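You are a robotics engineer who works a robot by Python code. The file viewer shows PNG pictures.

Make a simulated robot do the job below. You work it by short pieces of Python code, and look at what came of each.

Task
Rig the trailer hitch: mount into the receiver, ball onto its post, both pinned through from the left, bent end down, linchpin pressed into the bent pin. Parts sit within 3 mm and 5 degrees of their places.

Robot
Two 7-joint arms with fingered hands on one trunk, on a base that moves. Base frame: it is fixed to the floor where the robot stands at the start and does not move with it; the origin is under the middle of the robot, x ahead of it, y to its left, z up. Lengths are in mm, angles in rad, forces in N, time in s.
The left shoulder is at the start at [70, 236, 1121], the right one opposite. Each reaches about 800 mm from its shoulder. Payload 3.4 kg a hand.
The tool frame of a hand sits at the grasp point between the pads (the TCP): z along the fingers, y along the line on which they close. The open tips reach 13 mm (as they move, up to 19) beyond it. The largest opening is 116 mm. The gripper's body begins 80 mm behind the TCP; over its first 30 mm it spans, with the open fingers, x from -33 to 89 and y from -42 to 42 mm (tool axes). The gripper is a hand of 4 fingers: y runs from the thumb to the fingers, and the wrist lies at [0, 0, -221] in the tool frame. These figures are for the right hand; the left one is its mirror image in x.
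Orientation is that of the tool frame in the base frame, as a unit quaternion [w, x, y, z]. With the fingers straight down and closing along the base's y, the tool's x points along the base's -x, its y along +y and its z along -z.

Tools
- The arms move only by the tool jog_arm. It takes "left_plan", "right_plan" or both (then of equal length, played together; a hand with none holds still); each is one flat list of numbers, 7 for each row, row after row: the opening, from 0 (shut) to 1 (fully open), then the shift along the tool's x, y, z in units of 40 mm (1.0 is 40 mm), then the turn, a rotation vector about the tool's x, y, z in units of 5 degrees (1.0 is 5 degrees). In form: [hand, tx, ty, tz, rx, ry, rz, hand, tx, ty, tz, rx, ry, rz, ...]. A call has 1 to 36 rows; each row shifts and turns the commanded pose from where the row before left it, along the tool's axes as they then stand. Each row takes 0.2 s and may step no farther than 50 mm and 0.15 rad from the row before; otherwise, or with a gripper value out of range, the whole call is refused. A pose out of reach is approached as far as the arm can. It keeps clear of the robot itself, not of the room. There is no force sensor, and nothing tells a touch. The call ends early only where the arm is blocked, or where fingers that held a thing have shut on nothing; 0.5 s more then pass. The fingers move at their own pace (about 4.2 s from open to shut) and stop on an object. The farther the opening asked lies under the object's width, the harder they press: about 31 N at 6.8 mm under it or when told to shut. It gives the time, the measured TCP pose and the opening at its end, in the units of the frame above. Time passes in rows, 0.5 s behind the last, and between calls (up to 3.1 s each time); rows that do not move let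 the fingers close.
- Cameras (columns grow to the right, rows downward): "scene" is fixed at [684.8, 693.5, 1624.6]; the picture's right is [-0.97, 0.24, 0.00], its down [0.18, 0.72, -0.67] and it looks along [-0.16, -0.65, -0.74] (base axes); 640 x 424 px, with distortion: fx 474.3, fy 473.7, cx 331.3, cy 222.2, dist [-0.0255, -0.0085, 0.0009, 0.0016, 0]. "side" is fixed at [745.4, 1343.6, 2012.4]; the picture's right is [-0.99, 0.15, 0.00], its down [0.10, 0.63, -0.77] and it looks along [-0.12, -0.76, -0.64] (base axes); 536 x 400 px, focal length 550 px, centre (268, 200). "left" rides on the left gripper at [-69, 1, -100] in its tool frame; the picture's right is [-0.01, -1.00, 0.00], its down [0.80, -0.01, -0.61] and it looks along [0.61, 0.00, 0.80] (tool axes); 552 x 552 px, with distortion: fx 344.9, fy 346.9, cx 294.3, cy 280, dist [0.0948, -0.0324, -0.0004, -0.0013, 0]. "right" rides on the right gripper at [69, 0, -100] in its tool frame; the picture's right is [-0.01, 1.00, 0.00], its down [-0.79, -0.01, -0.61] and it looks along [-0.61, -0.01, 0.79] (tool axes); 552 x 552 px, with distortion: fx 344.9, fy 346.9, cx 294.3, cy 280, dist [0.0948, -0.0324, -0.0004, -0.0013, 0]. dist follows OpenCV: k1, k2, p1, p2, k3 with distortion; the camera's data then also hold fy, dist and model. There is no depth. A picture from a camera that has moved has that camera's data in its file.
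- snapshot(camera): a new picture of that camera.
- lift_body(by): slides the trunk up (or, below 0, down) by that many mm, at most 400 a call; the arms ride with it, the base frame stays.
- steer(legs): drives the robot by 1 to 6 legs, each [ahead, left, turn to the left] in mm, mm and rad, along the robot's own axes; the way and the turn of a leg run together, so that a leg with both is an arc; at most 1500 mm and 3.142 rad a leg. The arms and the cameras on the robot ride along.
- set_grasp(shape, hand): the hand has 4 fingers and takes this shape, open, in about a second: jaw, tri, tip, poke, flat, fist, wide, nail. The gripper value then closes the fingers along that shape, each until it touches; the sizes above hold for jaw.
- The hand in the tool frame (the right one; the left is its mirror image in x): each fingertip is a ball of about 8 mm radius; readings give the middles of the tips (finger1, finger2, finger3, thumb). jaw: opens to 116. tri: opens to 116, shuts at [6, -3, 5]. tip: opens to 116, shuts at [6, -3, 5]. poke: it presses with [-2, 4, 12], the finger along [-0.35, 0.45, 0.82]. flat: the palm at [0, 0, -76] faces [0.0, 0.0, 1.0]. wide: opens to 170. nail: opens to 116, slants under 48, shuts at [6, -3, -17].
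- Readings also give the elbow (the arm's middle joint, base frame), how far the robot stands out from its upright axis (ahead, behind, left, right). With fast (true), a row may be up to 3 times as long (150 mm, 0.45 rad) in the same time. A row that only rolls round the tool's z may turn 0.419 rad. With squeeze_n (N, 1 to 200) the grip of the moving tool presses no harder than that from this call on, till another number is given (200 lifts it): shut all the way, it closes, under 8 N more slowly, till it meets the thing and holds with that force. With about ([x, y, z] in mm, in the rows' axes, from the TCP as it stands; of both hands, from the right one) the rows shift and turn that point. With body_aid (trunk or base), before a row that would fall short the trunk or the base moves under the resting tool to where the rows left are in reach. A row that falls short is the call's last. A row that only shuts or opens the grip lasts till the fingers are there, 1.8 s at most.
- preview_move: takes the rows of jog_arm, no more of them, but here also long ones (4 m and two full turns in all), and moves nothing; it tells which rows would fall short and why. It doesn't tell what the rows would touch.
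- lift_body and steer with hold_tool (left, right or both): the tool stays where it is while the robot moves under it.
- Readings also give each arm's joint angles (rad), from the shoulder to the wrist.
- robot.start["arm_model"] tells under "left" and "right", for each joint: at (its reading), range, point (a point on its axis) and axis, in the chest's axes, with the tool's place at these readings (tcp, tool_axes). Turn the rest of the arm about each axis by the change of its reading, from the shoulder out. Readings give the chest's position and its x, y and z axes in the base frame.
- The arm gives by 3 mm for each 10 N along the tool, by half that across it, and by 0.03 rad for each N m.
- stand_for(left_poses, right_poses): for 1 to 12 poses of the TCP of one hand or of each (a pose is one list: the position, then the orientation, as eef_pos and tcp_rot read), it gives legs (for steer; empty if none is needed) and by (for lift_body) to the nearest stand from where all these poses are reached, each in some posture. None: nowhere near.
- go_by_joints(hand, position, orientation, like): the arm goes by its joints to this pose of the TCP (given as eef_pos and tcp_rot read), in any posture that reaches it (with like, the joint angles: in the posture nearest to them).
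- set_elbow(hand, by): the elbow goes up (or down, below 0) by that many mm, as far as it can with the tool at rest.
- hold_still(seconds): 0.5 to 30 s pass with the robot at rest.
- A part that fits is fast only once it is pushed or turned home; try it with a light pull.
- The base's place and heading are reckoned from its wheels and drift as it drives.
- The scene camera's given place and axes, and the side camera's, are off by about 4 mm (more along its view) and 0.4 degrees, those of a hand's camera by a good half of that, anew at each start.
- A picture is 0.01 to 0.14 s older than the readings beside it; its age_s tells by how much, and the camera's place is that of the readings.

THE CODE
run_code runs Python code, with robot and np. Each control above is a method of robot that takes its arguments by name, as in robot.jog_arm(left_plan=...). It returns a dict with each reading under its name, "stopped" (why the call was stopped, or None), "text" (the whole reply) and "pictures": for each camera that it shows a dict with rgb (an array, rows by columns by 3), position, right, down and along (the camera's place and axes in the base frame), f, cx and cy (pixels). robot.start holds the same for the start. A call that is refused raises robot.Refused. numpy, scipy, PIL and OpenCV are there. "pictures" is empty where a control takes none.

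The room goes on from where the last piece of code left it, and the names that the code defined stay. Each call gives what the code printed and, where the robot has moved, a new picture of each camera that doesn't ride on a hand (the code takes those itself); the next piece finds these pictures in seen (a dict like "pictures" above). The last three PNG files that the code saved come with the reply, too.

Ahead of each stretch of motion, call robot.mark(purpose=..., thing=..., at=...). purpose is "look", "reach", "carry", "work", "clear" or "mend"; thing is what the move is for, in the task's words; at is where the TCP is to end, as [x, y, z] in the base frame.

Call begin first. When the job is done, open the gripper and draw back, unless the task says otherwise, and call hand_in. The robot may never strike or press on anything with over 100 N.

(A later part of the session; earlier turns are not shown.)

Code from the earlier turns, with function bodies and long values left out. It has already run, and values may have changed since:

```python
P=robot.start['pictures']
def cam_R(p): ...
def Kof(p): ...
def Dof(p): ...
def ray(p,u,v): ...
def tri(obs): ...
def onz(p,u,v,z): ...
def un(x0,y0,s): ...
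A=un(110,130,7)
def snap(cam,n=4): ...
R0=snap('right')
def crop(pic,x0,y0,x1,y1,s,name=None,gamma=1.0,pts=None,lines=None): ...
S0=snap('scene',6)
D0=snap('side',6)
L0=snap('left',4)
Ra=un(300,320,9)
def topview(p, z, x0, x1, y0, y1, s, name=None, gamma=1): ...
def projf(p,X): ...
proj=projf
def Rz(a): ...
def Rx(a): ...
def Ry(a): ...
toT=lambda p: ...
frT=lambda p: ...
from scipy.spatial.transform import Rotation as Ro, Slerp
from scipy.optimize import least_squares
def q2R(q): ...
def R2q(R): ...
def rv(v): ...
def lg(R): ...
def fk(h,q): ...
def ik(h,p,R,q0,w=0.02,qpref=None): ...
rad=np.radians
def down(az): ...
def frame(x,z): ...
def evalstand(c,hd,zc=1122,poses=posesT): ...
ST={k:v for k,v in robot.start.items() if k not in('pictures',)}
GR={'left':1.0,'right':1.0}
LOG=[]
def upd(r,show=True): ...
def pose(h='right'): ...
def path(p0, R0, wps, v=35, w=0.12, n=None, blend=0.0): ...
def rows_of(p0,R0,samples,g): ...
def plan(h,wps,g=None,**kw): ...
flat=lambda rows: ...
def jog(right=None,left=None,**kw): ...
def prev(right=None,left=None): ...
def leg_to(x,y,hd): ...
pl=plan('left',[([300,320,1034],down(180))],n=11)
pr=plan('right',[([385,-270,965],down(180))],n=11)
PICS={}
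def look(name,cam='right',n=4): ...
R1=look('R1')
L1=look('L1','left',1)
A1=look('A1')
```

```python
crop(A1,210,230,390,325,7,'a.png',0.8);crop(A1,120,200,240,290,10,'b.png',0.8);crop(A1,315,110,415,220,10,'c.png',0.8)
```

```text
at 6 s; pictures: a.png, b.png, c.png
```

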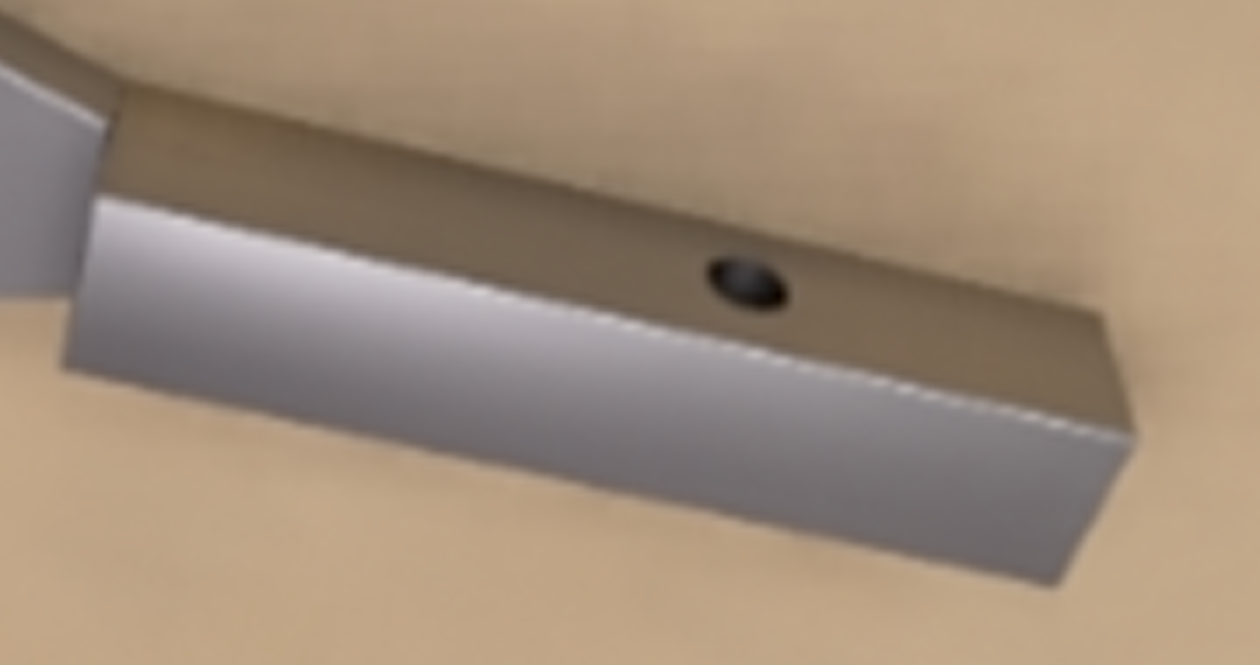

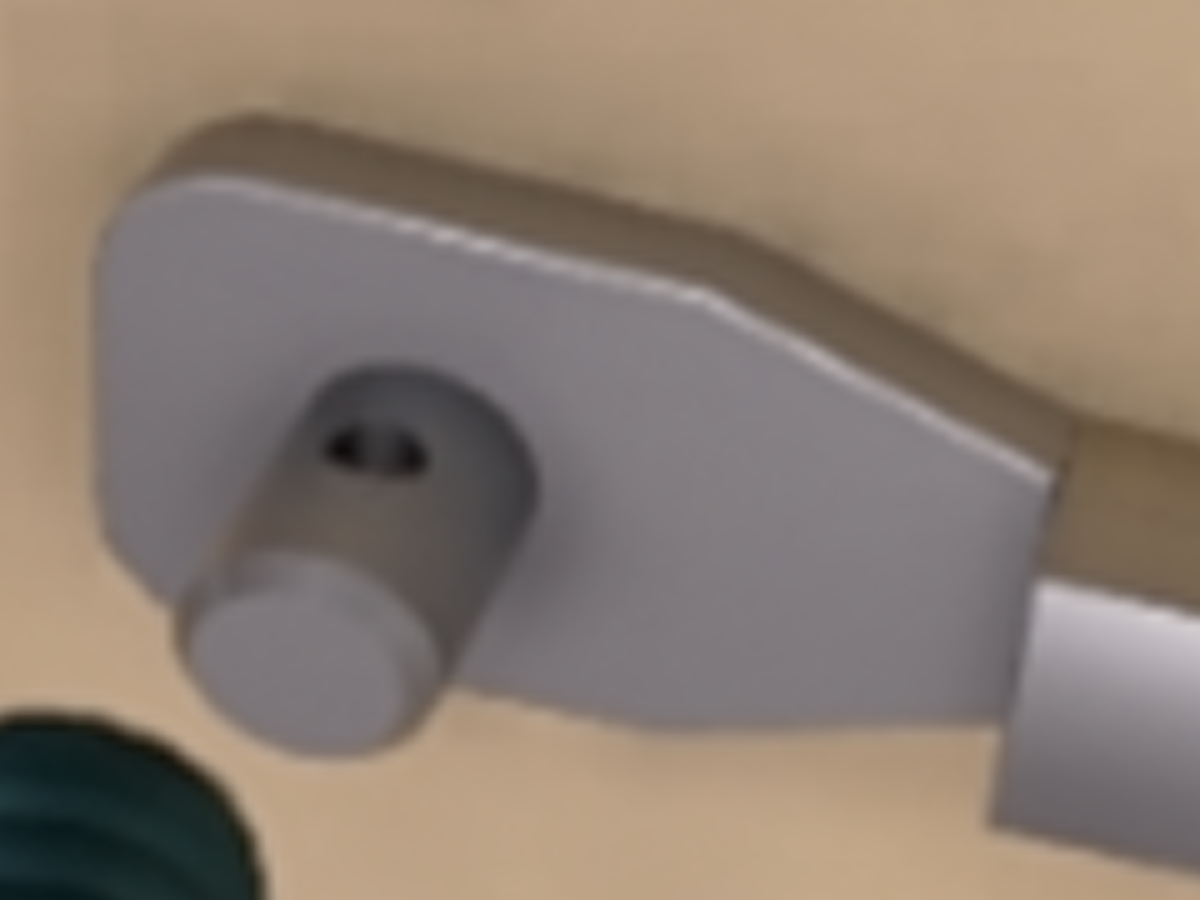

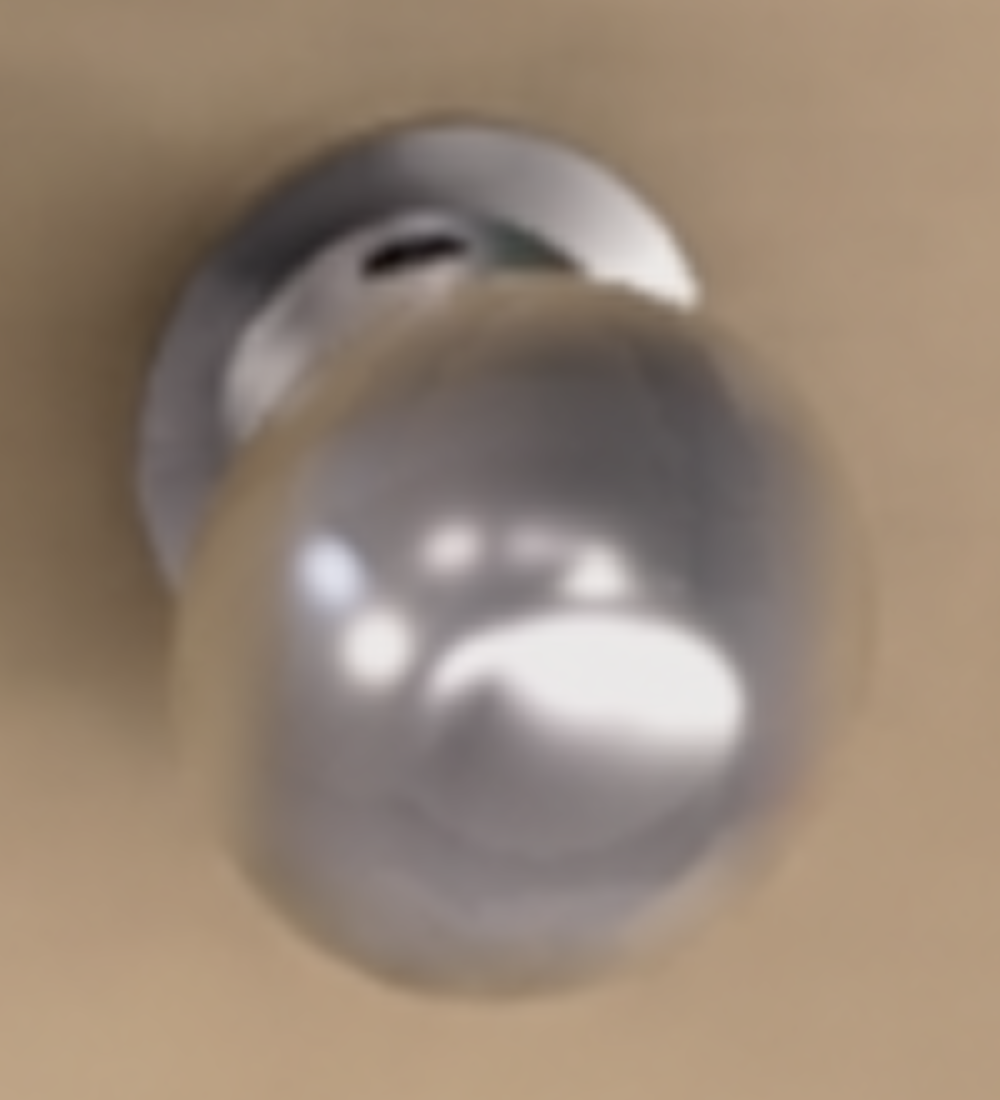

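```python
from scipy.ndimage import map_coordinates, gaussian_filter1d
def seg(a,b,n=12,t0=.08,t1=.92): t=np.linspace(t0,t1,n)[:,None];return np.array(a,float)*(1-t)+np.array(b,float)*t
def circ(c,e1,e2,r,a0=0,a1=360,n=24):
    a=rad(np.linspace(a0,a1,n,endpoint=(a1-a0)<360))[:,None];return np.array(c,float)+r*(np.cos(a)*np.array(e1,float)+np.sin(a)*np.array(e2,float))
def cylsil(a,b,r,cam,side,n=10,t0=.08,t1=.92,r2=None):
    a=np.array(a,float);b=np.array(b,float);u=(b-a)/np.linalg.norm(b-a);d=cam-a;d=d-u*(d@u);D=np.linalg.norm(d);d/=D;e=np.cross(u,d)
    c=r/D;o=(c*d+side*np.sqrt(1-c*c)*e);return seg(a+r*o,b+(r if r2 is None else r2)*o,n,t0,t1)
def sphsil(c,r,cam,a0=0,a1=360,n=30,up=(0,0,1)):
    d=cam-c;D=np.linalg.norm(d);d=d/D;e1=np.array(up,float)-d*(d@np.array(up,float));e1/=np.linalg.norm(e1);e2=np.cross(d,e1)
    return circ(c+d*r*r/D,e1,e2,r*np.sqrt(1-(r/D)**2),a0,a1,n)
def xhole(c,ax,hd,R,r,n=16,a0=0,a1=360):
    # rim of a cross hole (radius r, direction hd) on a cylinder (axis ax, radius R) about point c on the axis
    ax=np.array(ax,float);hd=np.array(hd,float);e=np.cross(ax,hd);a=rad(np.linspace(a0,a1,n,endpoint=(a1-a0)<360))[:,None]
    s=r*np.cos(a);return np.array(c,float)+e*s+ax*r*np.sin(a)+hd*np.sqrt(np.maximum(R*R-s*s,0))
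ex,ey,ez=np.eye(3)
def view(name,prm):
    p=PICS[name];q=dict(p);R=cam_R(p);c=np.array(p['position'],float)
    k=p.get('cam','right')
    g=lambda n:np.array(prm.get(n,np.zeros(6)),float)
    d=g('cam_'+k);c=c+R@d[:3];R=R@rv(rad(d[3:]))
    d=g('v_'+name)
    if d.any():
        t=np.array(p['st'][k+'_eef_pos']);Q=rv(rad(d[3:]));c=t+Q@(c-t)+d[:3];R=Q@R
    if 'stand' in p:
        d=np.array(prm.get('od_'+p['stand'],np.zeros(3)),float);Q=Rz(rad(d[2]));t=np.array([700,0,0.]);c=t+Q@(c-t)+[d[0],d[1],0];R=Q@R
    q.update(position=c,right=R[:,0],down=R[:,1],along=R[:,2],_R=R);return q
def cam_R(p):
    if '_R' in p: return p['_R']
    R=np.stack([p['right'],p['down'],p['along']],1).astype(float)
    u,s,vt=np.linalg.svd(R); return u@vt
def measure(v,X,rng=3,thr=3,pol=0):
    uv=proj(v,X);t=np.gradient(uv,axis=0);t/=np.linalg.norm(t,axis=1)[:,None]+1e-9;nrm=np.stack([-t[:,1],t[:,0]],1)
    s=np.arange(-rng-1.5,rng+1.51,.1);im=v['f32']
    prof=0
    for o in(-.7,0,.7):
        Q=(uv+o*t)[:,None]+s[None,:,None]*nrm[:,None]
        prof=prof+np.stack([map_coordinates(im[...,c],[Q[...,1],Q[...,0]],order=1,mode='nearest') for c in range(3)],-1)/3
    g=gaussian_filter1d(prof,5,axis=1,order=1)*10
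    m=np.linalg.norm(g,axis=2)/1.732
    if pol: m=m*(np.sign(g.sum(2))==pol)
    mm=m.copy();mm[:,np.abs(s)>rng]=0;i=mm.argmax(1);k=np.arange(len(uv))
    ok=(m[k,i]>thr)&(np.abs(s[i])<rng-.11)&(uv.min(1)>3)&(uv[:,0]<im.shape[1]-4)&(uv[:,1]<im.shape[0]-4)
    return uv+s[i][:,None]*nrm,nrm,ok
def fit(prm,free,feats,rngs=(4,2,1.5),priors={},points=[],show=True,sig=.35):
    # feats: list of (picture name, fn(prm,campos)->dict of curves, list of curve names); points: (picture, fn(prm)->X, uv, sigma)
    prm=dict(prm);sz=[np.size(prm[k]) for k in free]
    def unpack(x):
        q=dict(prm);i=0
        for k,n in zip(free,sz): q[k]=x[i:i+n].copy() if n>1 else float(x[i]);i+=n
        return q
    x=np.concatenate([np.atleast_1d(np.array(prm[k],float)) for k in free])
    names=set([f[0] for f in feats]+[f[0] for f in points])
    for rng in rngs:
        q=unpack(x);M=[]
        for nm,fn,cs in feats:
            v=view(nm,q);cv=fn(q,v['position']);m=[measure(v,cv[c],rng) for c in cs];M.append([np.concatenate([a[j] for a in m]) for j in range(3)]+[np.concatenate([[c]*len(cv[c]) for c in cs])])
        def res(x,parts=False):
            q=unpack(x);V={n:view(n,q) for n in names};out=[]
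            for (nm,fn,cs),(uv,nr,ok,_) in zip(feats,M):
                cv=fn(q,V[nm]['position']);e=(((proj(V[nm],np.concatenate([cv[c] for c in cs]))-uv)*nr).sum(1))[ok]/sig
                out.append(e if parts else np.sign(e)*np.sqrt(2.25*np.log1p(e*e/2.25)))
            for nm,fn,uv,s_ in points: out.append((proj(V[nm],fn(q))[0]-uv)/s_)
            for k,(m_,s_) in priors.items():
                if k in free: out.append(np.atleast_1d((np.array(q[k])-m_)/np.array(s_)))
            return out if parts else np.concatenate(out)
        sol=least_squares(res,x,diff_step=None,method='lm',max_nfev=40*len(x));x=sol.x
    q=unpack(x)
    try: sd=np.sqrt(np.diag(np.linalg.inv(sol.jac.T@sol.jac)))
    except Exception: sd=x*np.nan
    if show:
        i=0
        for k,n in zip(free,sz):
            if not k.startswith('v_') or show==2: print(k,np.round(q[k],2),'+-',sd[i:i+n].round(2))
            i+=n
        pr=res(x,True)
        for (nm,fn,cs),(uv,nr,ok,lab),e in zip(feats,M,pr):
            print(nm,' '.join(f"{c}:{(e[lab[ok]==c]*sig).mean():.2f}/{(e[lab[ok]==c]*sig).std():.2f}({(lab[ok]==c).sum()})" if (lab[ok]==c).any() else c+':none' for c in cs))
        for pt,e in zip(points,pr[len(feats):]): print(pt[0],(e*pt[3]).round(2),end='; ')
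    return q
def over(name,prm,fns,box,s,out,gamma=.8,only=None):
    v=view(name,prm);L=[]
    for fn in fns if isinstance(fns,list) else [fns]: L+=[c for k,c in fn(prm,v['position']).items() if only is None or k in only]
    return crop(v,*box,s,out,gamma,lines=L)
def T6(a): return np.array(a[:3],float),Rz(rad(a[5]))@Ry(rad(a[4]))@Rx(rad(a[3]))
def mount_local(q,c):
    # origin: middle of the shank's end face; x toward the end; z up
    w,h,L=q['m_w']/2,q['m_h']/2,q['m_L'];C={}
    for s,n in((1,'l'),(-1,'r')):
        C['t'+n]=seg([0,s*w,h],[-L,s*w,h],24);C['b'+n]=seg([0,s*w,-h],[-L,s*w,-h],24)
        C['tf'+n]=seg([0,s*w,h],[-60,s*w,h],16)
        C['ev'+n]=seg([0,s*w,h],[0,s*w,-h],8)
        C['hole'+n]=circ([-q['m_hx'],s*w,0],ex,ez,q['m_hr'])
        zp=-h+q['m_pt'];px=-q['m_px']
        C['pl'+n]=seg([px-15,s*q['m_pw']/2,zp],[px+25,s*q['m_pw']/2,zp],10)
        C['ps'+n]=cylsil([px,0,zp],[px,0,zp+q['m_ph']-3],q['m_pr'],c,s)
        C['ph'+n]=xhole([px,0,zp+q['m_phz']],ez,s*ey,q['m_pr'],q['m_phr'])
    C['et']=seg([0,-w,h],[0,w,h]);C['eb']=seg([0,-w,-h],[0,w,-h]);C['st']=seg([-L,-w,h],[-L,w,h]);C['sb']=seg([-L,-w,zp],[-L,w,zp])
    az=np.degrees(np.arctan2(c[1],c[0]-px))
    C['pb']=circ([px,0,zp],ex,ey,q['m_pr'],az-70,az+70,14)
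    C['pt']=circ([px,0,zp+q['m_ph']],ex,ey,q['m_ptr'])
    C['pe']=seg([px-q['m_pe'],-14,zp],[px-q['m_pe'],14,zp],8)
    return C
def placed(local,key,frame_fn=None):
    def fn(q,cam):
        t,R=T6(q[key])
        if frame_fn is not None:
            t0,R0_=frame_fn(q);t,R=t0+R0_@t,R0_@R
        return {k:v@R.T+t for k,v in local(q,R.T@(cam-t)).items()}
    return fn
for n,p,c in(('S0',S0,'scene'),('D0',D0,'side'),('L0',L0,'left')): p['cam']=c;p['st']=R0['st'];PICS[n]=p
A1['stand']='A'
Aa=un(210,230,7)
print([onz(A1,*Aa(*uv),787) for uv in[(1138,437),(1058,589),(62,369),(97,195)]],[onz(A1,*Aa(*uv),755) for uv in[(1101,312),(124,79)]])
PR=dict(m_w=31.75,m_h=31.75,m_L=155,m_hx=55,m_hr=6,m_pt=12,m_px=218,m_pw=54,m_ph=33,m_pr=11,m_ptr=9,m_phz=14,m_phr=4.5,m_pe=27,mountA=[621,380,771,0,0,92],od_A=np.zeros(3),cam_right=np.zeros(6),cam_scene=np.zeros(6),cam_left=np.zeros(6),cam_side=np.zeros(6))
mA=placed(mount_local,'mountA')
over('A1',PR,mA,(120,200,390,325),5,'a.png')
```

```text
[array([606.3, 378.6, 787. ]), array([638. , 380.2, 787. ]), array([643.7, 223.9, 787. ]), array([612.2, 222.9, 787. ])] [array([606.8, 378.7, 755. ]), array([613.2, 221.8, 755. ])]
at 6 s; pictures: a.png
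```

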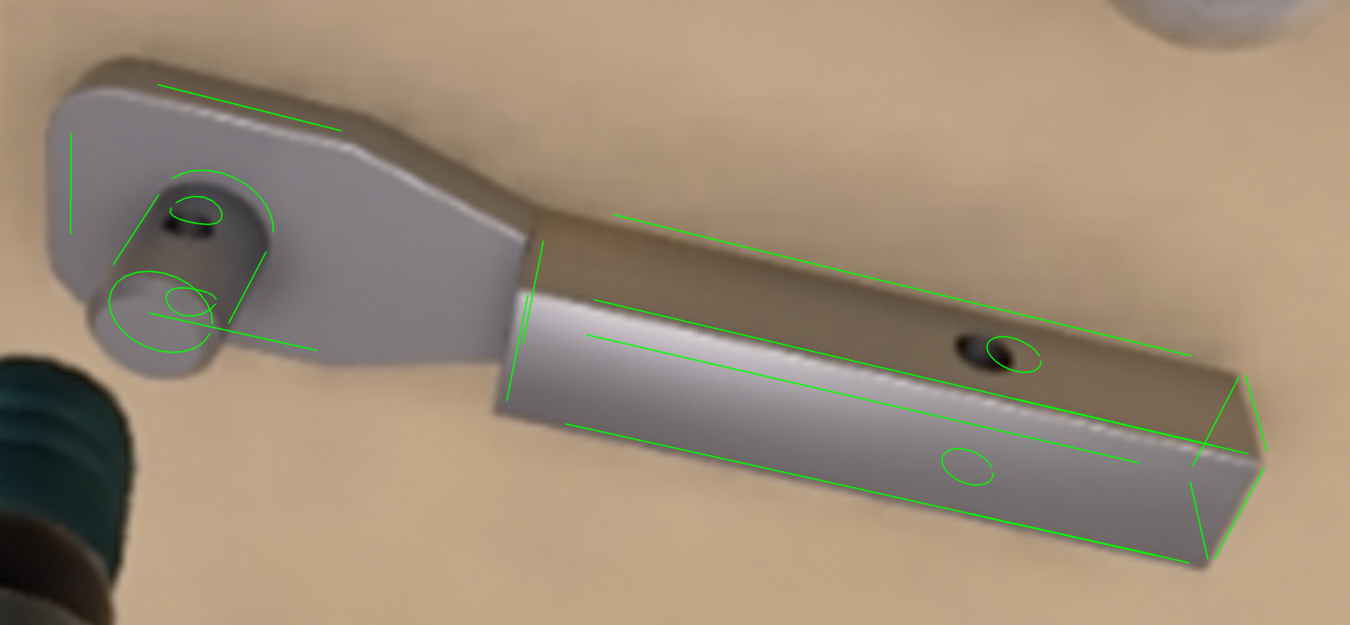

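```python
PR.update(m_hx=60.5,m_L=156,m_px=219,m_pe=31,m_pt=13,m_ph=36,m_ptr=8.5,mountA=[622.2,379.4,771,0,0,92.1])
fA1=('A1',mA,['tl','tr','bl','evl','holel','et','st','pll','psl','psr','phl','pb','pt','pe'])
PR=fit(PR,['mountA','m_w','m_h','m_L','m_hx','m_hr','m_pt','m_px','m_pw','m_ph','m_pr','m_ptr','m_phz','m_phr','m_pe'],[fA1],rngs=(3,2,1.5),priors={'mountA':([622,379,771,0,0,92],[50,50,.05,.01,.01,20])})
over('A1',PR,mA,(120,200,390,325),5,'a.png',only=fA1[2])
def recv_local(q,c):
    # origin: middle of the mouth; x into the tube
    w,L,i=q['r_w']/2,q['r_L'],q['r_i']/2;C={};zp=-q['r_pz']
    for s,n in((1,'l'),(-1,'r')):
        C['t'+n]=seg([0,s*w,w],[L,s*w,w],20);C['b'+n]=seg([0,s*w,-w],[L,s*w,-w],20)
        C['fv'+n]=seg([0,s*w,w],[0,s*w,-w],10);C['kv'+n]=seg([L,s*w,w],[L,s*w,-w],10);C['iv'+n]=seg([0,s*i,i],[0,s*i,-i],10)
        C['hole'+n]=circ([q['r_hx'],s*w,0],ex,ez,q['r_hr'])
        C['p'+n]=seg([q['r_p0'],s*q['r_pw']/2,zp],[q['r_p1'],s*q['r_pw']/2,zp],16)
        C['pb'+n]=C['p'+n]-ez*q['r_pt']
    C['ft']=seg([0,-w,w],[0,w,w]);C['fb']=seg([0,-w,-w],[0,w,-w]);C['kt']=seg([L,-w,w],[L,w,w]);C['it']=seg([0,-i,i],[0,i,i]);C['ib']=seg([0,-i,-i],[0,i,-i])
    C['pf']=seg([q['r_p0'],-q['r_pw']/2,zp],[q['r_p0'],q['r_pw']/2,zp],16);C['pbf']=C['pf']-ez*q['r_pt']
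    C['pk']=seg([q['r_p1'],-q['r_pw']/2,zp],[q['r_p1'],q['r_pw']/2,zp],16)
    return C
def lp(key,f):
    def fn(q):
        t,R=T6(q[key]);return R@np.array(f(q),float)+t
    return fn
def bolt(key,far,s): return lp(key,lambda q:[(q['r_p1']-q['r_bi']) if far else q['r_p0']+q['r_bi'],s*(q['r_pw']/2-q['r_bi']),-q['r_pz']+q['r_bz']])
PR.update(recv0=[838,-180,828,0,0,8.6],r_w=43,r_L=108,r_i=34,r_hx=29,r_hr=6,r_p0=-4,r_p1=120,r_pw=108,r_pz=66,r_pt=6,r_bi=12,r_bz=4)
r0=placed(recv_local,'recv0')
ptsR0=[('R0',bolt('recv0',1,1),Ra(727,544),.4),('R0',bolt('recv0',0,1),Ra(723,212),.4),('R0',bolt('recv0',0,-1),Ra(277,256),.4),('R0',bolt('recv0',1,-1),Ra(321,579),.4),
('S0',bolt('recv0',1,1),A(248,770),.4),('S0',bolt('recv0',0,1),A(541,685),.4),('S0',lp('recv0',lambda q:[q['r_hx'],q['r_w']/2,0]),A(411,540),.3)]
PRI={'cam_right':(np.zeros(6),[2,2,3,.25,.25,.25]),'cam_left':(np.zeros(6),[2,2,3,.25,.25,.25]),'cam_scene':(np.zeros(6),[4,4,6,.4,.4,.4]),'recv0':([838,-180,828,0,0,8.6],[50,50,50,.02,.02,5]),'r_bz':(4,1),'r_pt':(6,1),'mountA':([622,379,771,0,0,92],[50,50,50,.02,.02,20]),'od_A':(np.zeros(3),[5,5,.4])}
fR0=[('R0',r0,['tl','tr','kt','pbf']),('S0',r0,['tr','kt','ft','pbl','tl']),('R1',r0,['pbf'])]
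PR=fit(PR,['recv0','r_w','r_L','r_hx','r_p0','r_p1','r_pw','r_pz','r_pt','r_bi','r_bz','cam_scene'],fR0,priors=PRI,points=ptsR0)
over('R0',PR,r0,(300,320,410,440),8,'b.png',.55);over('S0',PR,r0,(120,170,210,260),10,'c.png',.55)
```

```text
mountA [622.48 379.56 771.    -0.     0.    92.23] +- [0.13 0.11 0.05 0.01 0.01 0.07]
m_w 32.0 +- [0.14]
m_h 31.19 +- [0.19]
m_L 156.31 +- [0.17]
m_hx 60.6 +- [0.17]
m_hr 6.36 +- [0.1]
m_pt 13.62 +- [0.38]
m_px 217.93 +- [0.14]
m_pw 56.19 +- [0.39]
m_ph 36.58 +- [0.28]
m_pr 11.54 +- [0.07]
m_ptr 9.2 +- [0.1]
m_phz 14.98 +- [0.26]
m_phr 4.28 +- [0.11]
m_pe 30.53 +- [0.15]
A1 tl:-0.01/0.13(24) tr:0.00/0.08(24) bl:0.03/0.07(24) evl:0.19/0.14(8) holel:-0.00/0.09(24) et:-0.10/0.10(12) st:0.19/0.49(12) pll:-0.00/0.08(10) psl:0.17/0.35(10) psr:0.06/0.09(10) phl:-0.01/0.08(16) pb:-0.00/0.11(14) pt:-0.09/0.39(18) pe:0.00/0.00(8)
recv0 [ 834.14 -181.86  832.33    0.     -0.      8.55] +- [1.71 0.39 1.21 0.02 0.02 0.14]
r_w 42.57 +- [0.22]
r_L 111.16 +- [0.54]
r_hx 35.83 +- [0.74]
r_p0 -4.53 +- [1.65]
r_p1 124.89 +- [1.82]
r_pw 112.66 +- [2.98]
r_pz 66.67 +- [0.98]
r_pt 6.5 +- [0.93]
r_bi 14.28 +- [1.39]
r_bz 4.5 +- [0.93]
cam_scene [ 0.97  0.14 -5.3   0.24  0.05  0.08] +- [3.53 3.46 4.31 0.18 0.18 0.19]
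R0 tl:0.01/0.09(20) tr:-0.05/0.23(20) kt:-0.01/0.07(12) pbf:0.01/0.10(16)
S0 tr:0.04/0.18(20) kt:0.01/0.09(12) ft:0.00/0.16(12) pbl:-0.03/0.08(16) tl:-0.04/0.08(20)
R1 pbf:0.01/0.10(16)
R0 [ 0.04 -0.08]; R0 [-0.45 -0.26]; R0 [-0.33 -0.07]; R0 [0.04 0.11]; S0 [-0.03 -0.21]; S0 [ 0.01 -0.2 ]; S0 [0.02 0.09];
at 6 s; pictures: a.png, b.png, c.png
```

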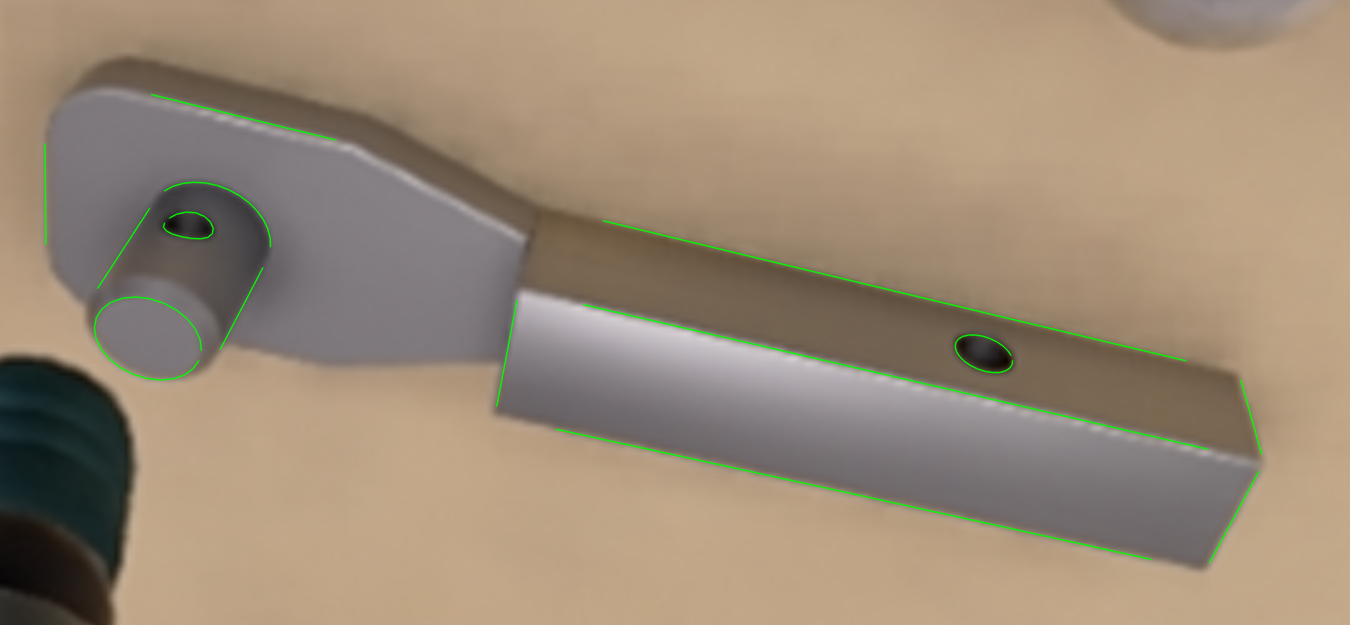

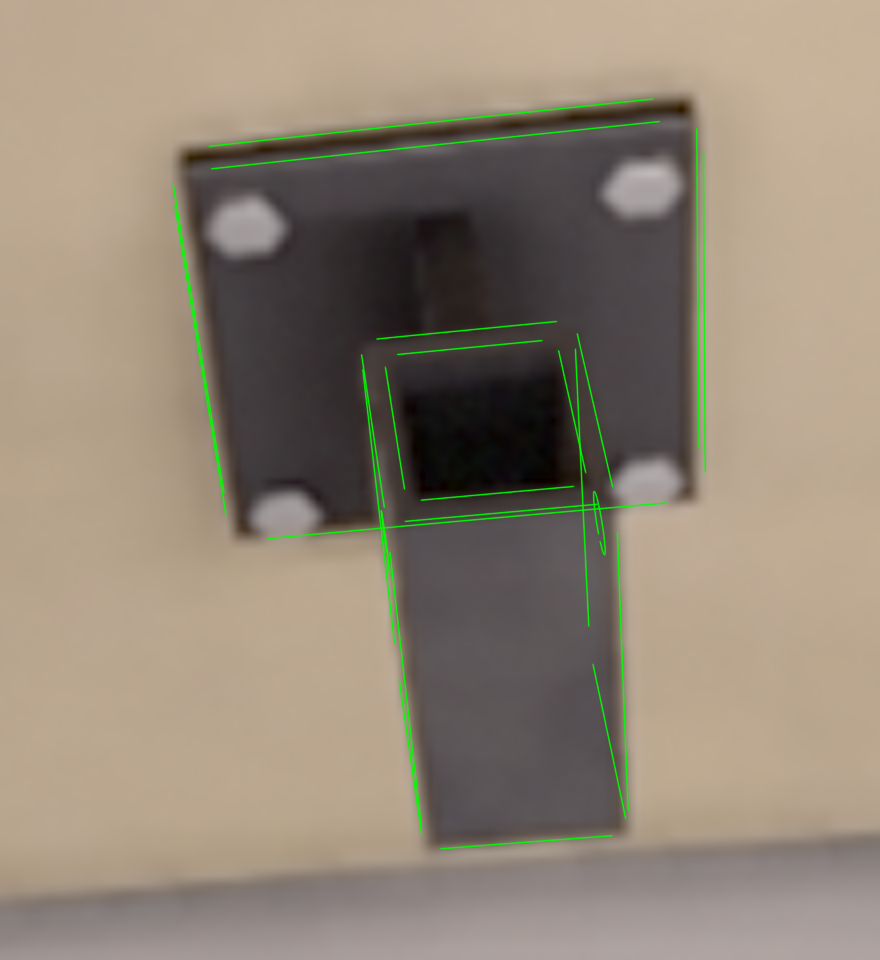

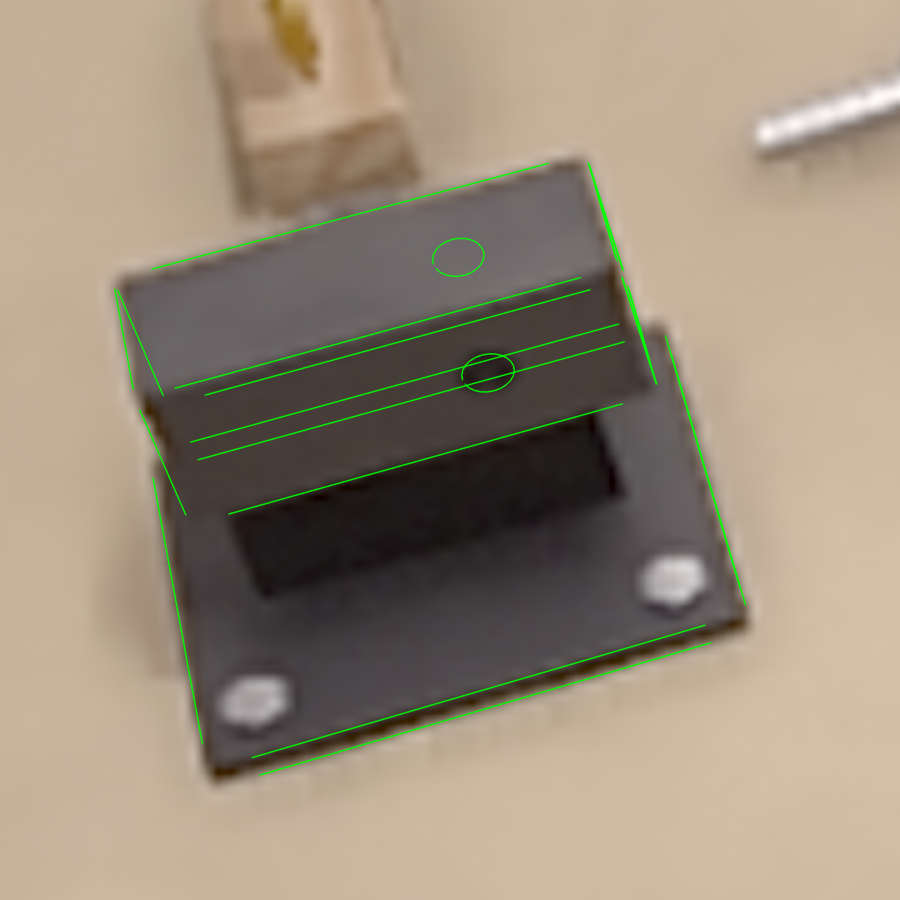

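```python
t,R=T6(PR['mountA']);G=t+R@[-129,0,0];print(G)
robot.mark(purpose='reach',thing='mount',at=[float(G[0]),float(G[1]),774.])
rows=plan('right',[([G[0],G[1],850],down(272.2))],g=0.62);print(len(rows))
jog(rows)
A2=look('A2');A2['stand']='A';over('A2',PR,mA,(0,0,552,552),2,'a.png')
```

```text
[627.49667224 250.65993349 771.00099776]
13
stopped: None | t 9.3 R [627.0, 247.5, 849.1] [0.001, 0.721, -0.693, 0.001] w 70.7 q [1.491, 0.983, -1.609, 1.513, -1.613, 1.464, 0.819] elb [407.6, 39.2, 1107.9] base [30.9, 386.6, 0.326] chest [33.7, 386.5, 1120.9]
at 9 s; pictures: scene, side, a.png
```

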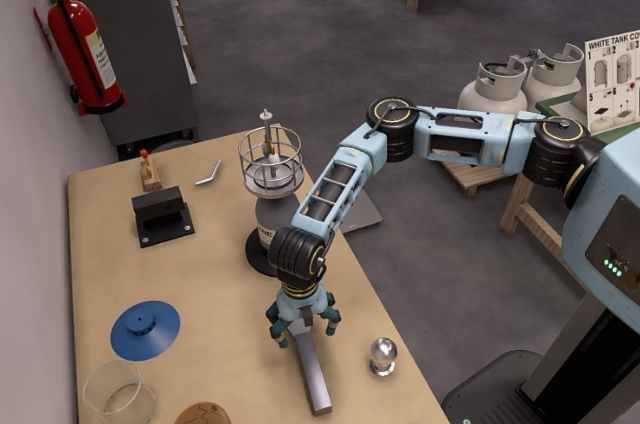

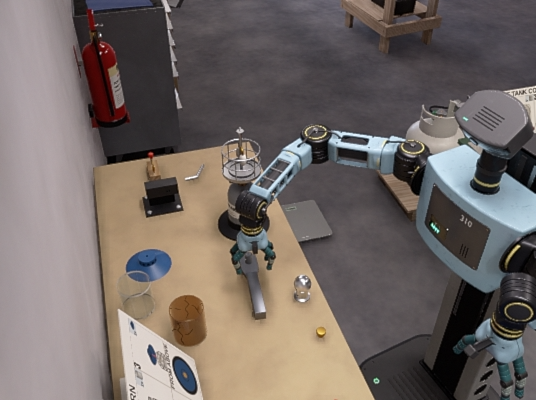

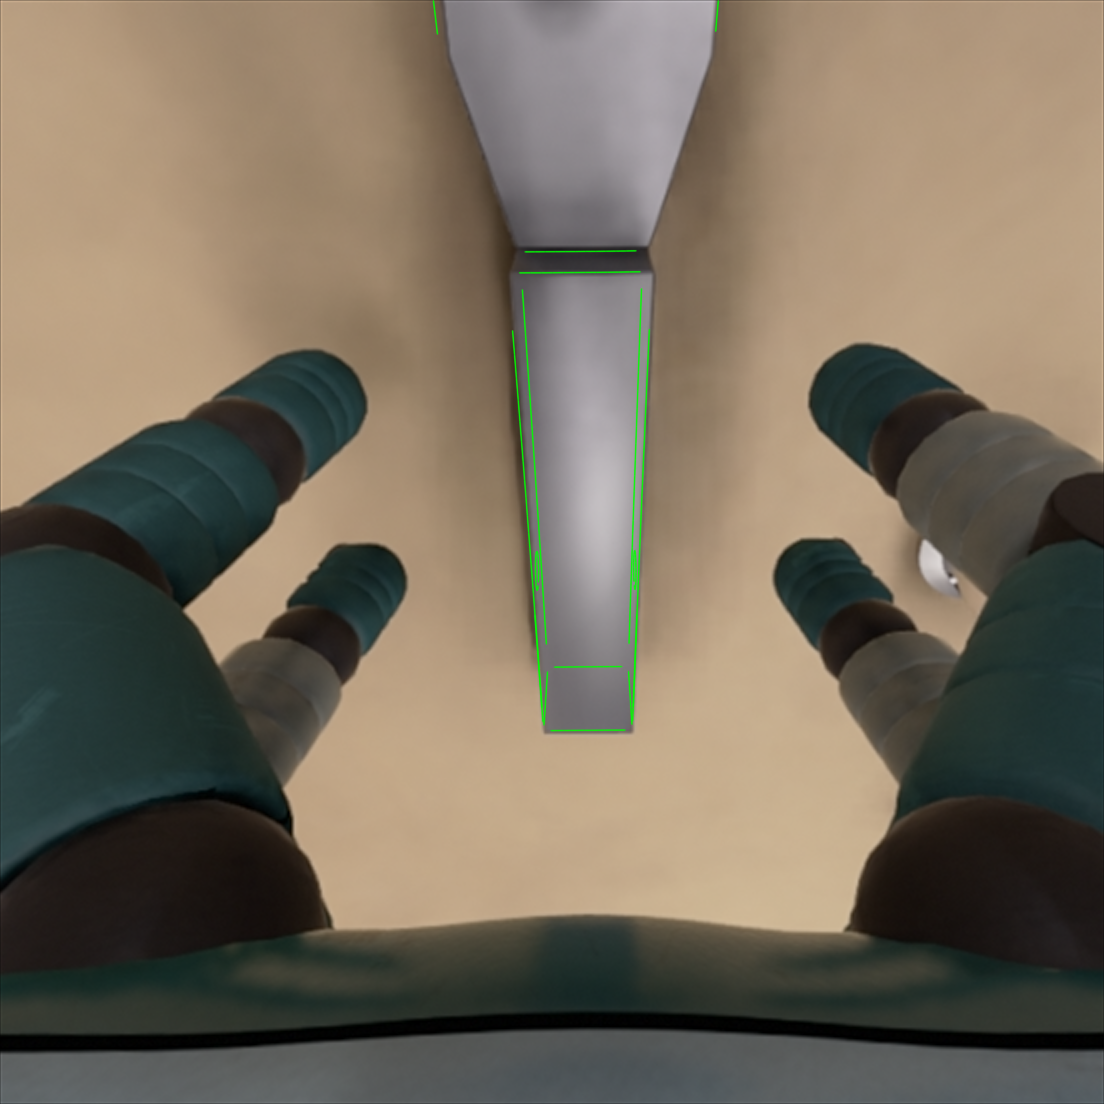

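```python
fA2=('A2',mA,['tl','tr','et','st','sb'])
fS0m=('S0',mA,['tl','tr','et','eb','pt'])
def vpri(names,s=(.5,.5,.5,.06,.06,.06)):
    for n in names: PR.setdefault('v_'+n,np.zeros(6));PRI['v_'+n]=(np.zeros(6),s)
    return ['v_'+n for n in names]
MK=['m_w','m_h','m_L','m_hx','m_hr','m_pt','m_px','m_pw','m_ph','m_pr','m_ptr','m_phz','m_phr','m_pe']
PR=fit(PR,['mountA']+MK,[fA1,fA2],rngs=(3,2,1.5),priors=PRI)
print(ST['right_fingertips'])
p,R=pose();ft=np.array(ST['right_fingertips'])@R.T+p
crop(A2,100,140,480,340,3,'a.png',lines=[sphsil(f,8,A2['position']) for f in ft])
for n in('R0','R1','A1','A2'):
    v=PICS[n];p=np.array(v['st']['right_eef_pos']);R=q2R(v['st']['right_tcp_rot']);print((R.T@(v['position']-p)).round(2),(R.T@cam_R(v)).round(4).T.ravel())
```

```text
mountA [621.97 379.5  771.37  -0.    -0.01  92.35] +- [0.08 0.11 0.1  0.02 0.02 0.04]
m_w 31.6 +- [0.07]
m_h 31.55 +- [0.18]
m_L 157.23 +- [0.13]
m_hx 60.61 +- [0.17]
m_hr 6.37 +- [0.11]
m_pt 13.23 +- [0.3]
m_px 217.87 +- [0.13]
m_pw 55.76 +- [0.38]
m_ph 36.86 +- [0.27]
m_pr 11.47 +- [0.07]
m_ptr 9.2 +- [0.09]
m_phz 15.17 +- [0.26]
m_phr 4.28 +- [0.11]
m_pe 30.65 +- [0.15]
A1 tl:-0.20/0.10(24) tr:0.08/0.12(24) bl:0.05/0.11(24) evl:0.30/0.14(8) holel:0.00/0.13(24) et:0.10/0.12(12) st:-0.85/0.50(12) pll:-0.00/0.09(10) psl:0.09/0.34(10) psr:0.12/0.11(10) phl:-0.01/0.09(16) pb:0.10/0.10(14) pt:-0.10/0.39(18) pe:0.00/0.03(8)
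A2 tl:0.05/0.47(24) tr:0.06/0.61(24) et:-1.19/0.09(12) st:-1.52/0.00(1) sb:0.12/0.10(12)
[[19.3, 42.6, 5.2], [-20.0, 42.4, 5.1], [-19.8, -43.6, 3.0], [18.8, -44.0, 3.8]]
[ 69.6    0.1  -99.56] [-0.0093  1.      0.0018 -0.7937 -0.0063 -0.6082 -0.6082 -0.0071  0.7938]
[ 69.5    0.1  -97.86] [-0.0092  1.      0.0009 -0.7943 -0.0068 -0.6075 -0.6074 -0.0063  0.7943]
[ 71.41  -0.25 -99.68] [-0.0078  1.      0.0039 -0.7953 -0.0038 -0.6062 -0.6061 -0.0079  0.7953]
[ 67.86   1.88 -99.71] [-0.0106  0.9999 -0.0006 -0.7944 -0.0088 -0.6074 -0.6073 -0.006   0.7944]
at 9 s; pictures: a.png
```

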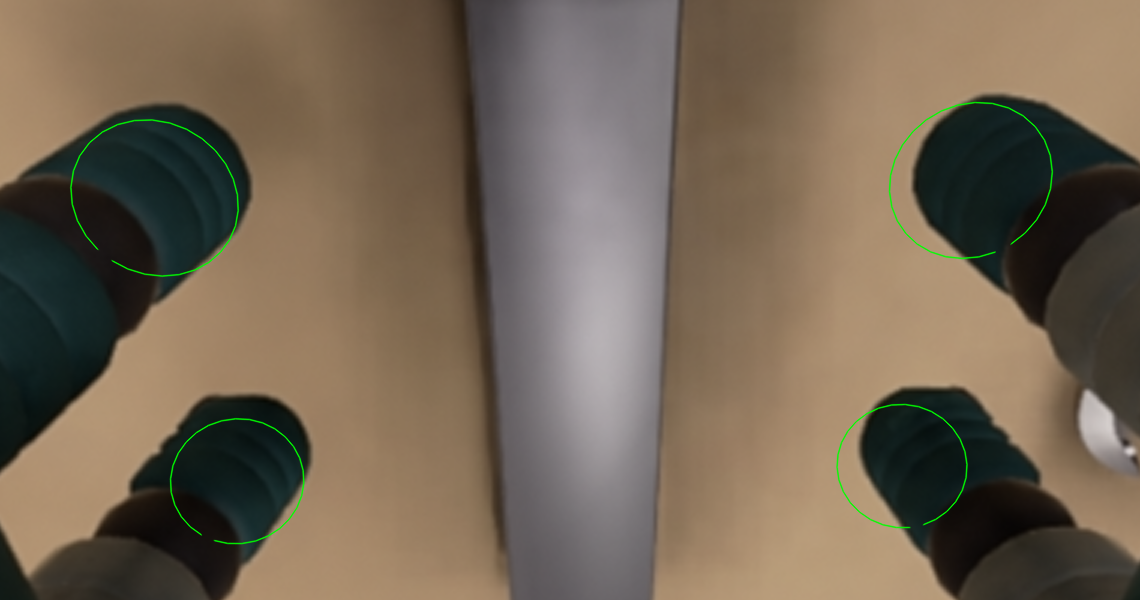

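```python
v=P['right'];p=np.array(robot.start['right_eef_pos']);R=q2R(robot.start['right_tcp_rot']);HE_t=R.T@(v['position']-p);HE_R=R.T@cam_R(v);print(HE_t,HE_R.T.ravel().round(4),v['position'],R0['position'])
for i in range(3):
    v=robot.snapshot(camera='right')['pictures']['right'];print(v['position'],v['right'],v['along'])
print(A2['position'])
def tool_of(v):
    R=cam_R(v)@HE_R.T;return np.array(v['position'])-R@HE_t,R
def fkw(st,h='right'):
    p,R,pts=fk(h,st[h+'_joint angles']);Rc=np.array(st['chest axes']).T;return Rc@p+st['chest position'],Rc@R
for n in('R0','R1','A1','A2'):
    v=PICS[n];print(n,tool_of(v)[0].round(1),v['st']['right_eef_pos'],fkw(v['st'])[0].round(1))
print(LOG[-1]['text'])
```

```text
[ 69.599261     0.099261   -99.56100148] [-0.0093  1.      0.0018 -0.7937 -0.0063 -0.6082 -0.6082 -0.0071  0.7938] [ 393.2 -279.6 1175.5] [ 393.2 -279.6 1175.5]
[627.8 179.9 949. ] [-0.9995 -0.029   0.0007] [-0.018   0.6049 -0.7962]
[627.8 179.9 949. ] [-0.9995 -0.029   0.0007] [-0.018   0.6049 -0.7962]
[627.8 179.9 949. ] [-0.9995 -0.029   0.0007] [-0.018   0.6049 -0.7962]
[627.8 179.9 949. ]
R0 [ 462.6 -279.5 1075.8] [462.6, -279.5, 1075.8] [ 459.1 -278.9 1079.5]
R1 [ 383.8 -268.8  965.8] [383.8, -268.9, 967.6] [ 381.4 -268.9  968.4]
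A1 [479.8 252.9 967.5] [481.6, 254.0, 967.6] [479.4 253.2 968.6]
A2 [625.  249.1 849.2] [627.0, 247.5, 849.1] [625.  248.6 851.6]
time: 9.3
left_eef_pos: [214.1, 784.3, 1034.7]
left_tcp_rot: [0.0, -0.162, 0.987, -0.001]
left_gripper_width: 115.9
left_shape: jaw
left_fingertips: [[-19.3, 65.7, 5.1], [19.0, 66.4, 4.4], [18.6, -66.0, 4.8], [-19.2, -66.1, 4.3]]
left_joint angles: [1.784, 1.581, -1.248, 2.346, -1.18, 1.944, -0.731]
left_elbow: [-44.0, 897.6, 1136.9]
right_eef_pos: [627.0, 247.5, 849.1]
right_tcp_rot: [0.001, 0.721, -0.693, 0.001]
right_gripper_width: 70.7
right_shape: jaw
right_fingertips: [[19.3, 42.6, 5.2], [-20.0, 42.4, 5.1], [-19.8, -43.6, 3.0], [18.8, -44.0, 3.8]]
right_joint angles: [1.491, 0.983, -1.609, 1.513, -1.613, 1.464, 0.819]
right_elbow: [407.6, 39.2, 1107.9]
right joints allow a turn about the tool's z of: [2.094, -3.665]
trunk travel left (down, up): [-628.0, 312.0]
robot x, y, heading: [30.9, 386.6, 0.326]
stands out: [595.0, 263.0, 575.0, 511.0]
chest position: [33.7, 386.5, 1120.9]
chest axes: [[0.9476, 0.3194, -0.0023], [-0.3194, 0.9476, -0.0002], [0.0021, 0.0009, 1.0]]
at 9 s; pictures: none, as the robot has not moved
```

```python
HE_t=np.array([69.4,.2,-99.6]);HE_R=Ro.from_matrix([q2R(PICS[n]['st']['right_tcp_rot']).T@cam_R(PICS[n]) for n in('R0','R1','A1','A2')]).mean().as_matrix()
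def meanR(*Rs): return Ro.from_matrix(np.array(Rs)).mean().as_matrix()
def setpose(v,p,R):
    Rc=R@HE_R;v.update(position=p+R@HE_t,right=Rc[:,0],down=Rc[:,1],along=Rc[:,2])
def avgview(v):
    p1,R1_=tool_of(v);v['rest']=(p1,R1_);p2=np.array(v['st']['right_eef_pos']);R2_=q2R(v['st']['right_tcp_rot'])
    setpose(v,(p1+p2)/2,meanR(R1_,R2_))
for n in('R1','A1','A2'): avgview(PICS[n])
STAND='A'
def look(name,cam='right',n=4):
    p=snap(cam,n);p['st']=dict(ST);p['cam']=cam;PICS[name]=p
    if cam=='right': avgview(p);p['stand']=STAND
    return p
def vpri(names,s=(.7,.7,.7,.09,.09,.09)):
    for n in names: PR.setdefault('v_'+n,np.zeros(6));PRI['v_'+n]=(np.zeros(6),s)
    return ['v_'+n for n in names]
fr=vpri(['A1','A2'])
PR['m_L']=156.3
PR=fit(PR,['mountA']+MK+fr,[fA1,fA2],rngs=(3,2,1.5),priors=PRI,show=2)
def here(name): return tool_of(view(name,PR))
def go(frm,wps,g=None,tail=None,**kw):
    jk={k:kw.pop(k) for k in('squeeze_n',) if k in kw}
    p0,R0_=frm;rows=rows_of(p0,R0_,path(p0,R0_,wps,**kw),GR['right'] if g is None else g)
    if tail is not None: rows=np.vstack([rows]+[[t_,0,0,0,0,0,0] for t_ in tail])
    return jog(rows,**jk)
t,R=T6(PR['mountA']);G=t+R@[-129,0,3];print(G,here('A2')[0])
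go(here('A2'),[(G,down(180+PR['mountA'][5]))],g=0.42,v=20)
A3=look('A3');over('A3',PR,mA,(0,0,552,552),2,'a.png')
```

```text
mountA [623.09 379.84 771.35  -0.    -0.    92.27] +- [0.67 0.94 1.14 0.02 0.02 0.08]
m_w 31.6 +- [0.16]
m_h 31.54 +- [0.23]
m_L 156.57 +- [0.68]
m_hx 60.56 +- [0.31]
m_hr 6.37 +- [0.11]
m_pt 13.2 +- [0.36]
m_px 217.94 +- [0.91]
m_pw 55.79 +- [0.44]
m_ph 36.92 +- [0.32]
m_pr 11.49 +- [0.09]
m_ptr 9.2 +- [0.1]
m_phz 15.21 +- [0.28]
m_phr 4.29 +- [0.11]
m_pe 30.6 +- [0.2]
v_A1 [ 0.05 -0.54  0.33  0.01  0.07  0.01] +- [0.66 0.54 0.58 0.08 0.08 0.07]
v_A2 [-0.05  0.54 -0.33 -0.07 -0.01 -0.03] +- [0.66 0.54 0.58 0.08 0.09 0.08]
A1 tl:-0.16/0.10(24) tr:0.12/0.13(24) bl:0.04/0.13(24) evl:0.17/0.14(8) holel:0.00/0.11(24) et:-0.04/0.11(12) st:-0.11/0.49(12) pll:-0.00/0.09(10) psl:0.12/0.36(10) psr:0.12/0.10(10) phl:-0.01/0.09(16) pb:0.09/0.11(14) pt:-0.09/0.39(18) pe:0.00/0.00(8)
A2 tl:-0.02/0.52(24) tr:-0.11/0.57(24) et:-0.05/0.08(12) st:-0.11/0.24(9) sb:1.03/0.16(5)
[628.21095695 250.94164432 774.34674789] [626.01806937 248.77479956 848.82758967]
stopped: None | t 11.1 R [629.8, 252.7, 775.3] [0.001, 0.72, -0.694, 0.002] w 47.7 q [1.356, 0.92, -1.646, 1.419, -1.67, 1.307, 0.805] elb [410.0, 57.7, 1079.0] base [30.9, 386.6, 0.326] chest [33.6, 386.5, 1120.9]
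at 11 s; pictures: scene, side, a.png
```

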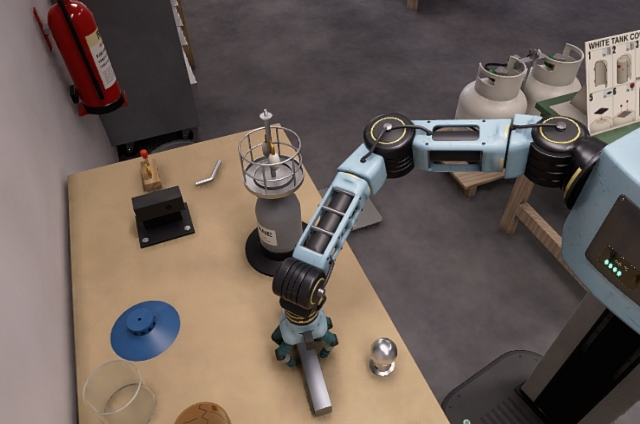

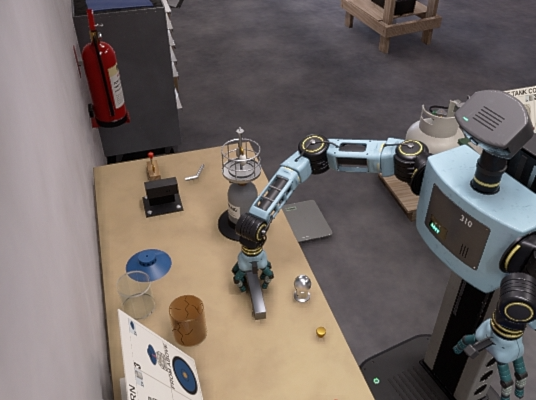

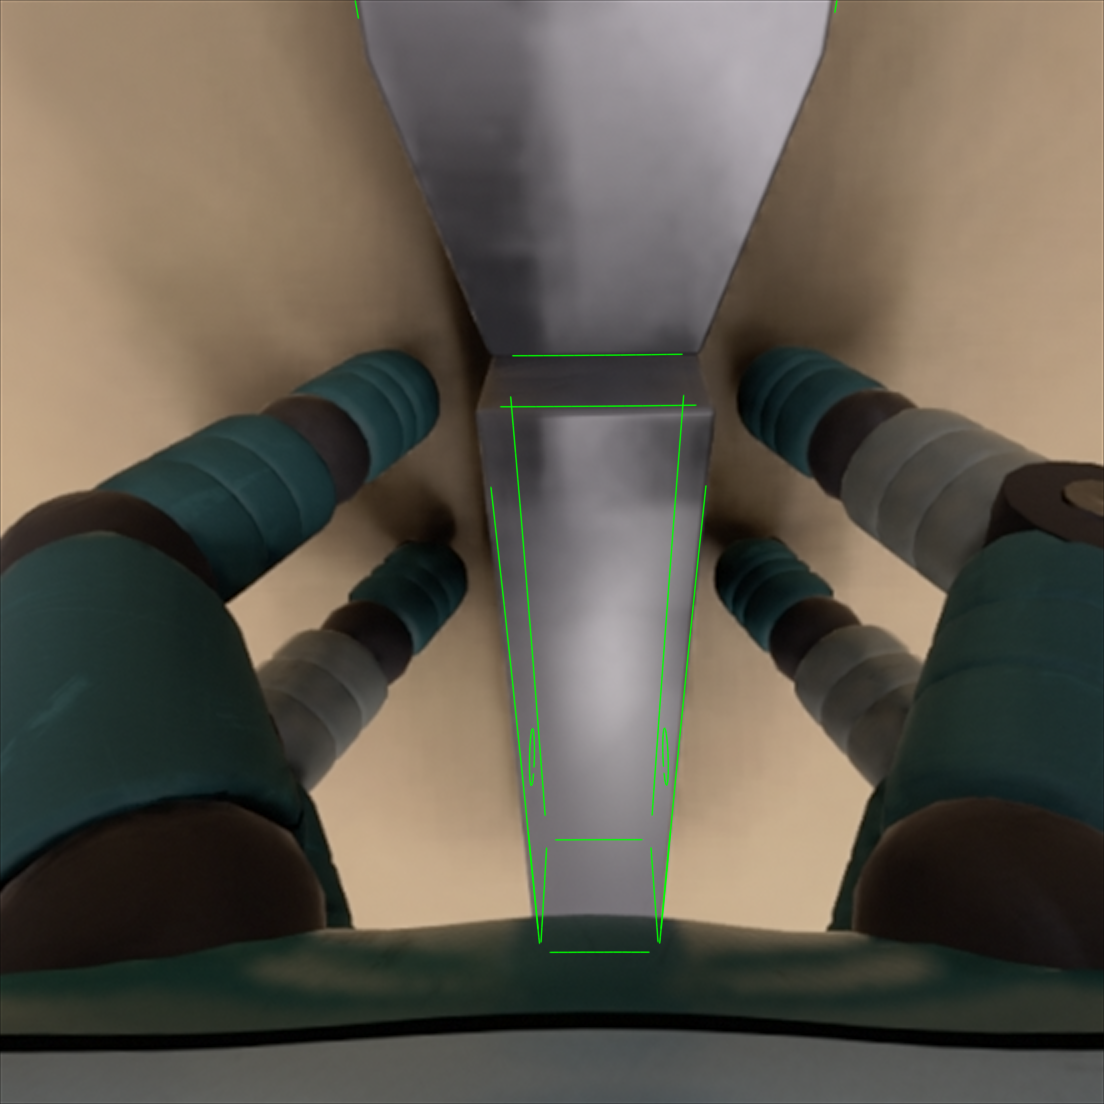

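```python
jog([[0,0,1/40,0,0,0,0],[0,0,0,0,0,0,0],[0,0,0,0,0,0,0],[0,0,0,0,0,0,0]])
print(ST['right_fingertips'])
A4=look('A4');over('A4',PR,mA,(0,0,552,552),2,'a.png',only=['tl','tr','st','sb'])
```

```text
stopped: None | t 12.5 R [630.5, 251.8, 773.7] [0.001, 0.721, -0.693, 0.001] w 27.0 q [1.354, 0.922, -1.646, 1.419, -1.67, 1.306, 0.801] elb [411.9, 54.4, 1077.4] base [30.9, 386.6, 0.326] chest [34.0, 386.5, 1120.9]
[[19.4, 20.9, 4.6], [-18.8, 21.2, 4.1], [-18.6, -20.0, 4.2], [19.4, -19.3, 4.1]]
at 13 s; pictures: scene, side, a.png
```

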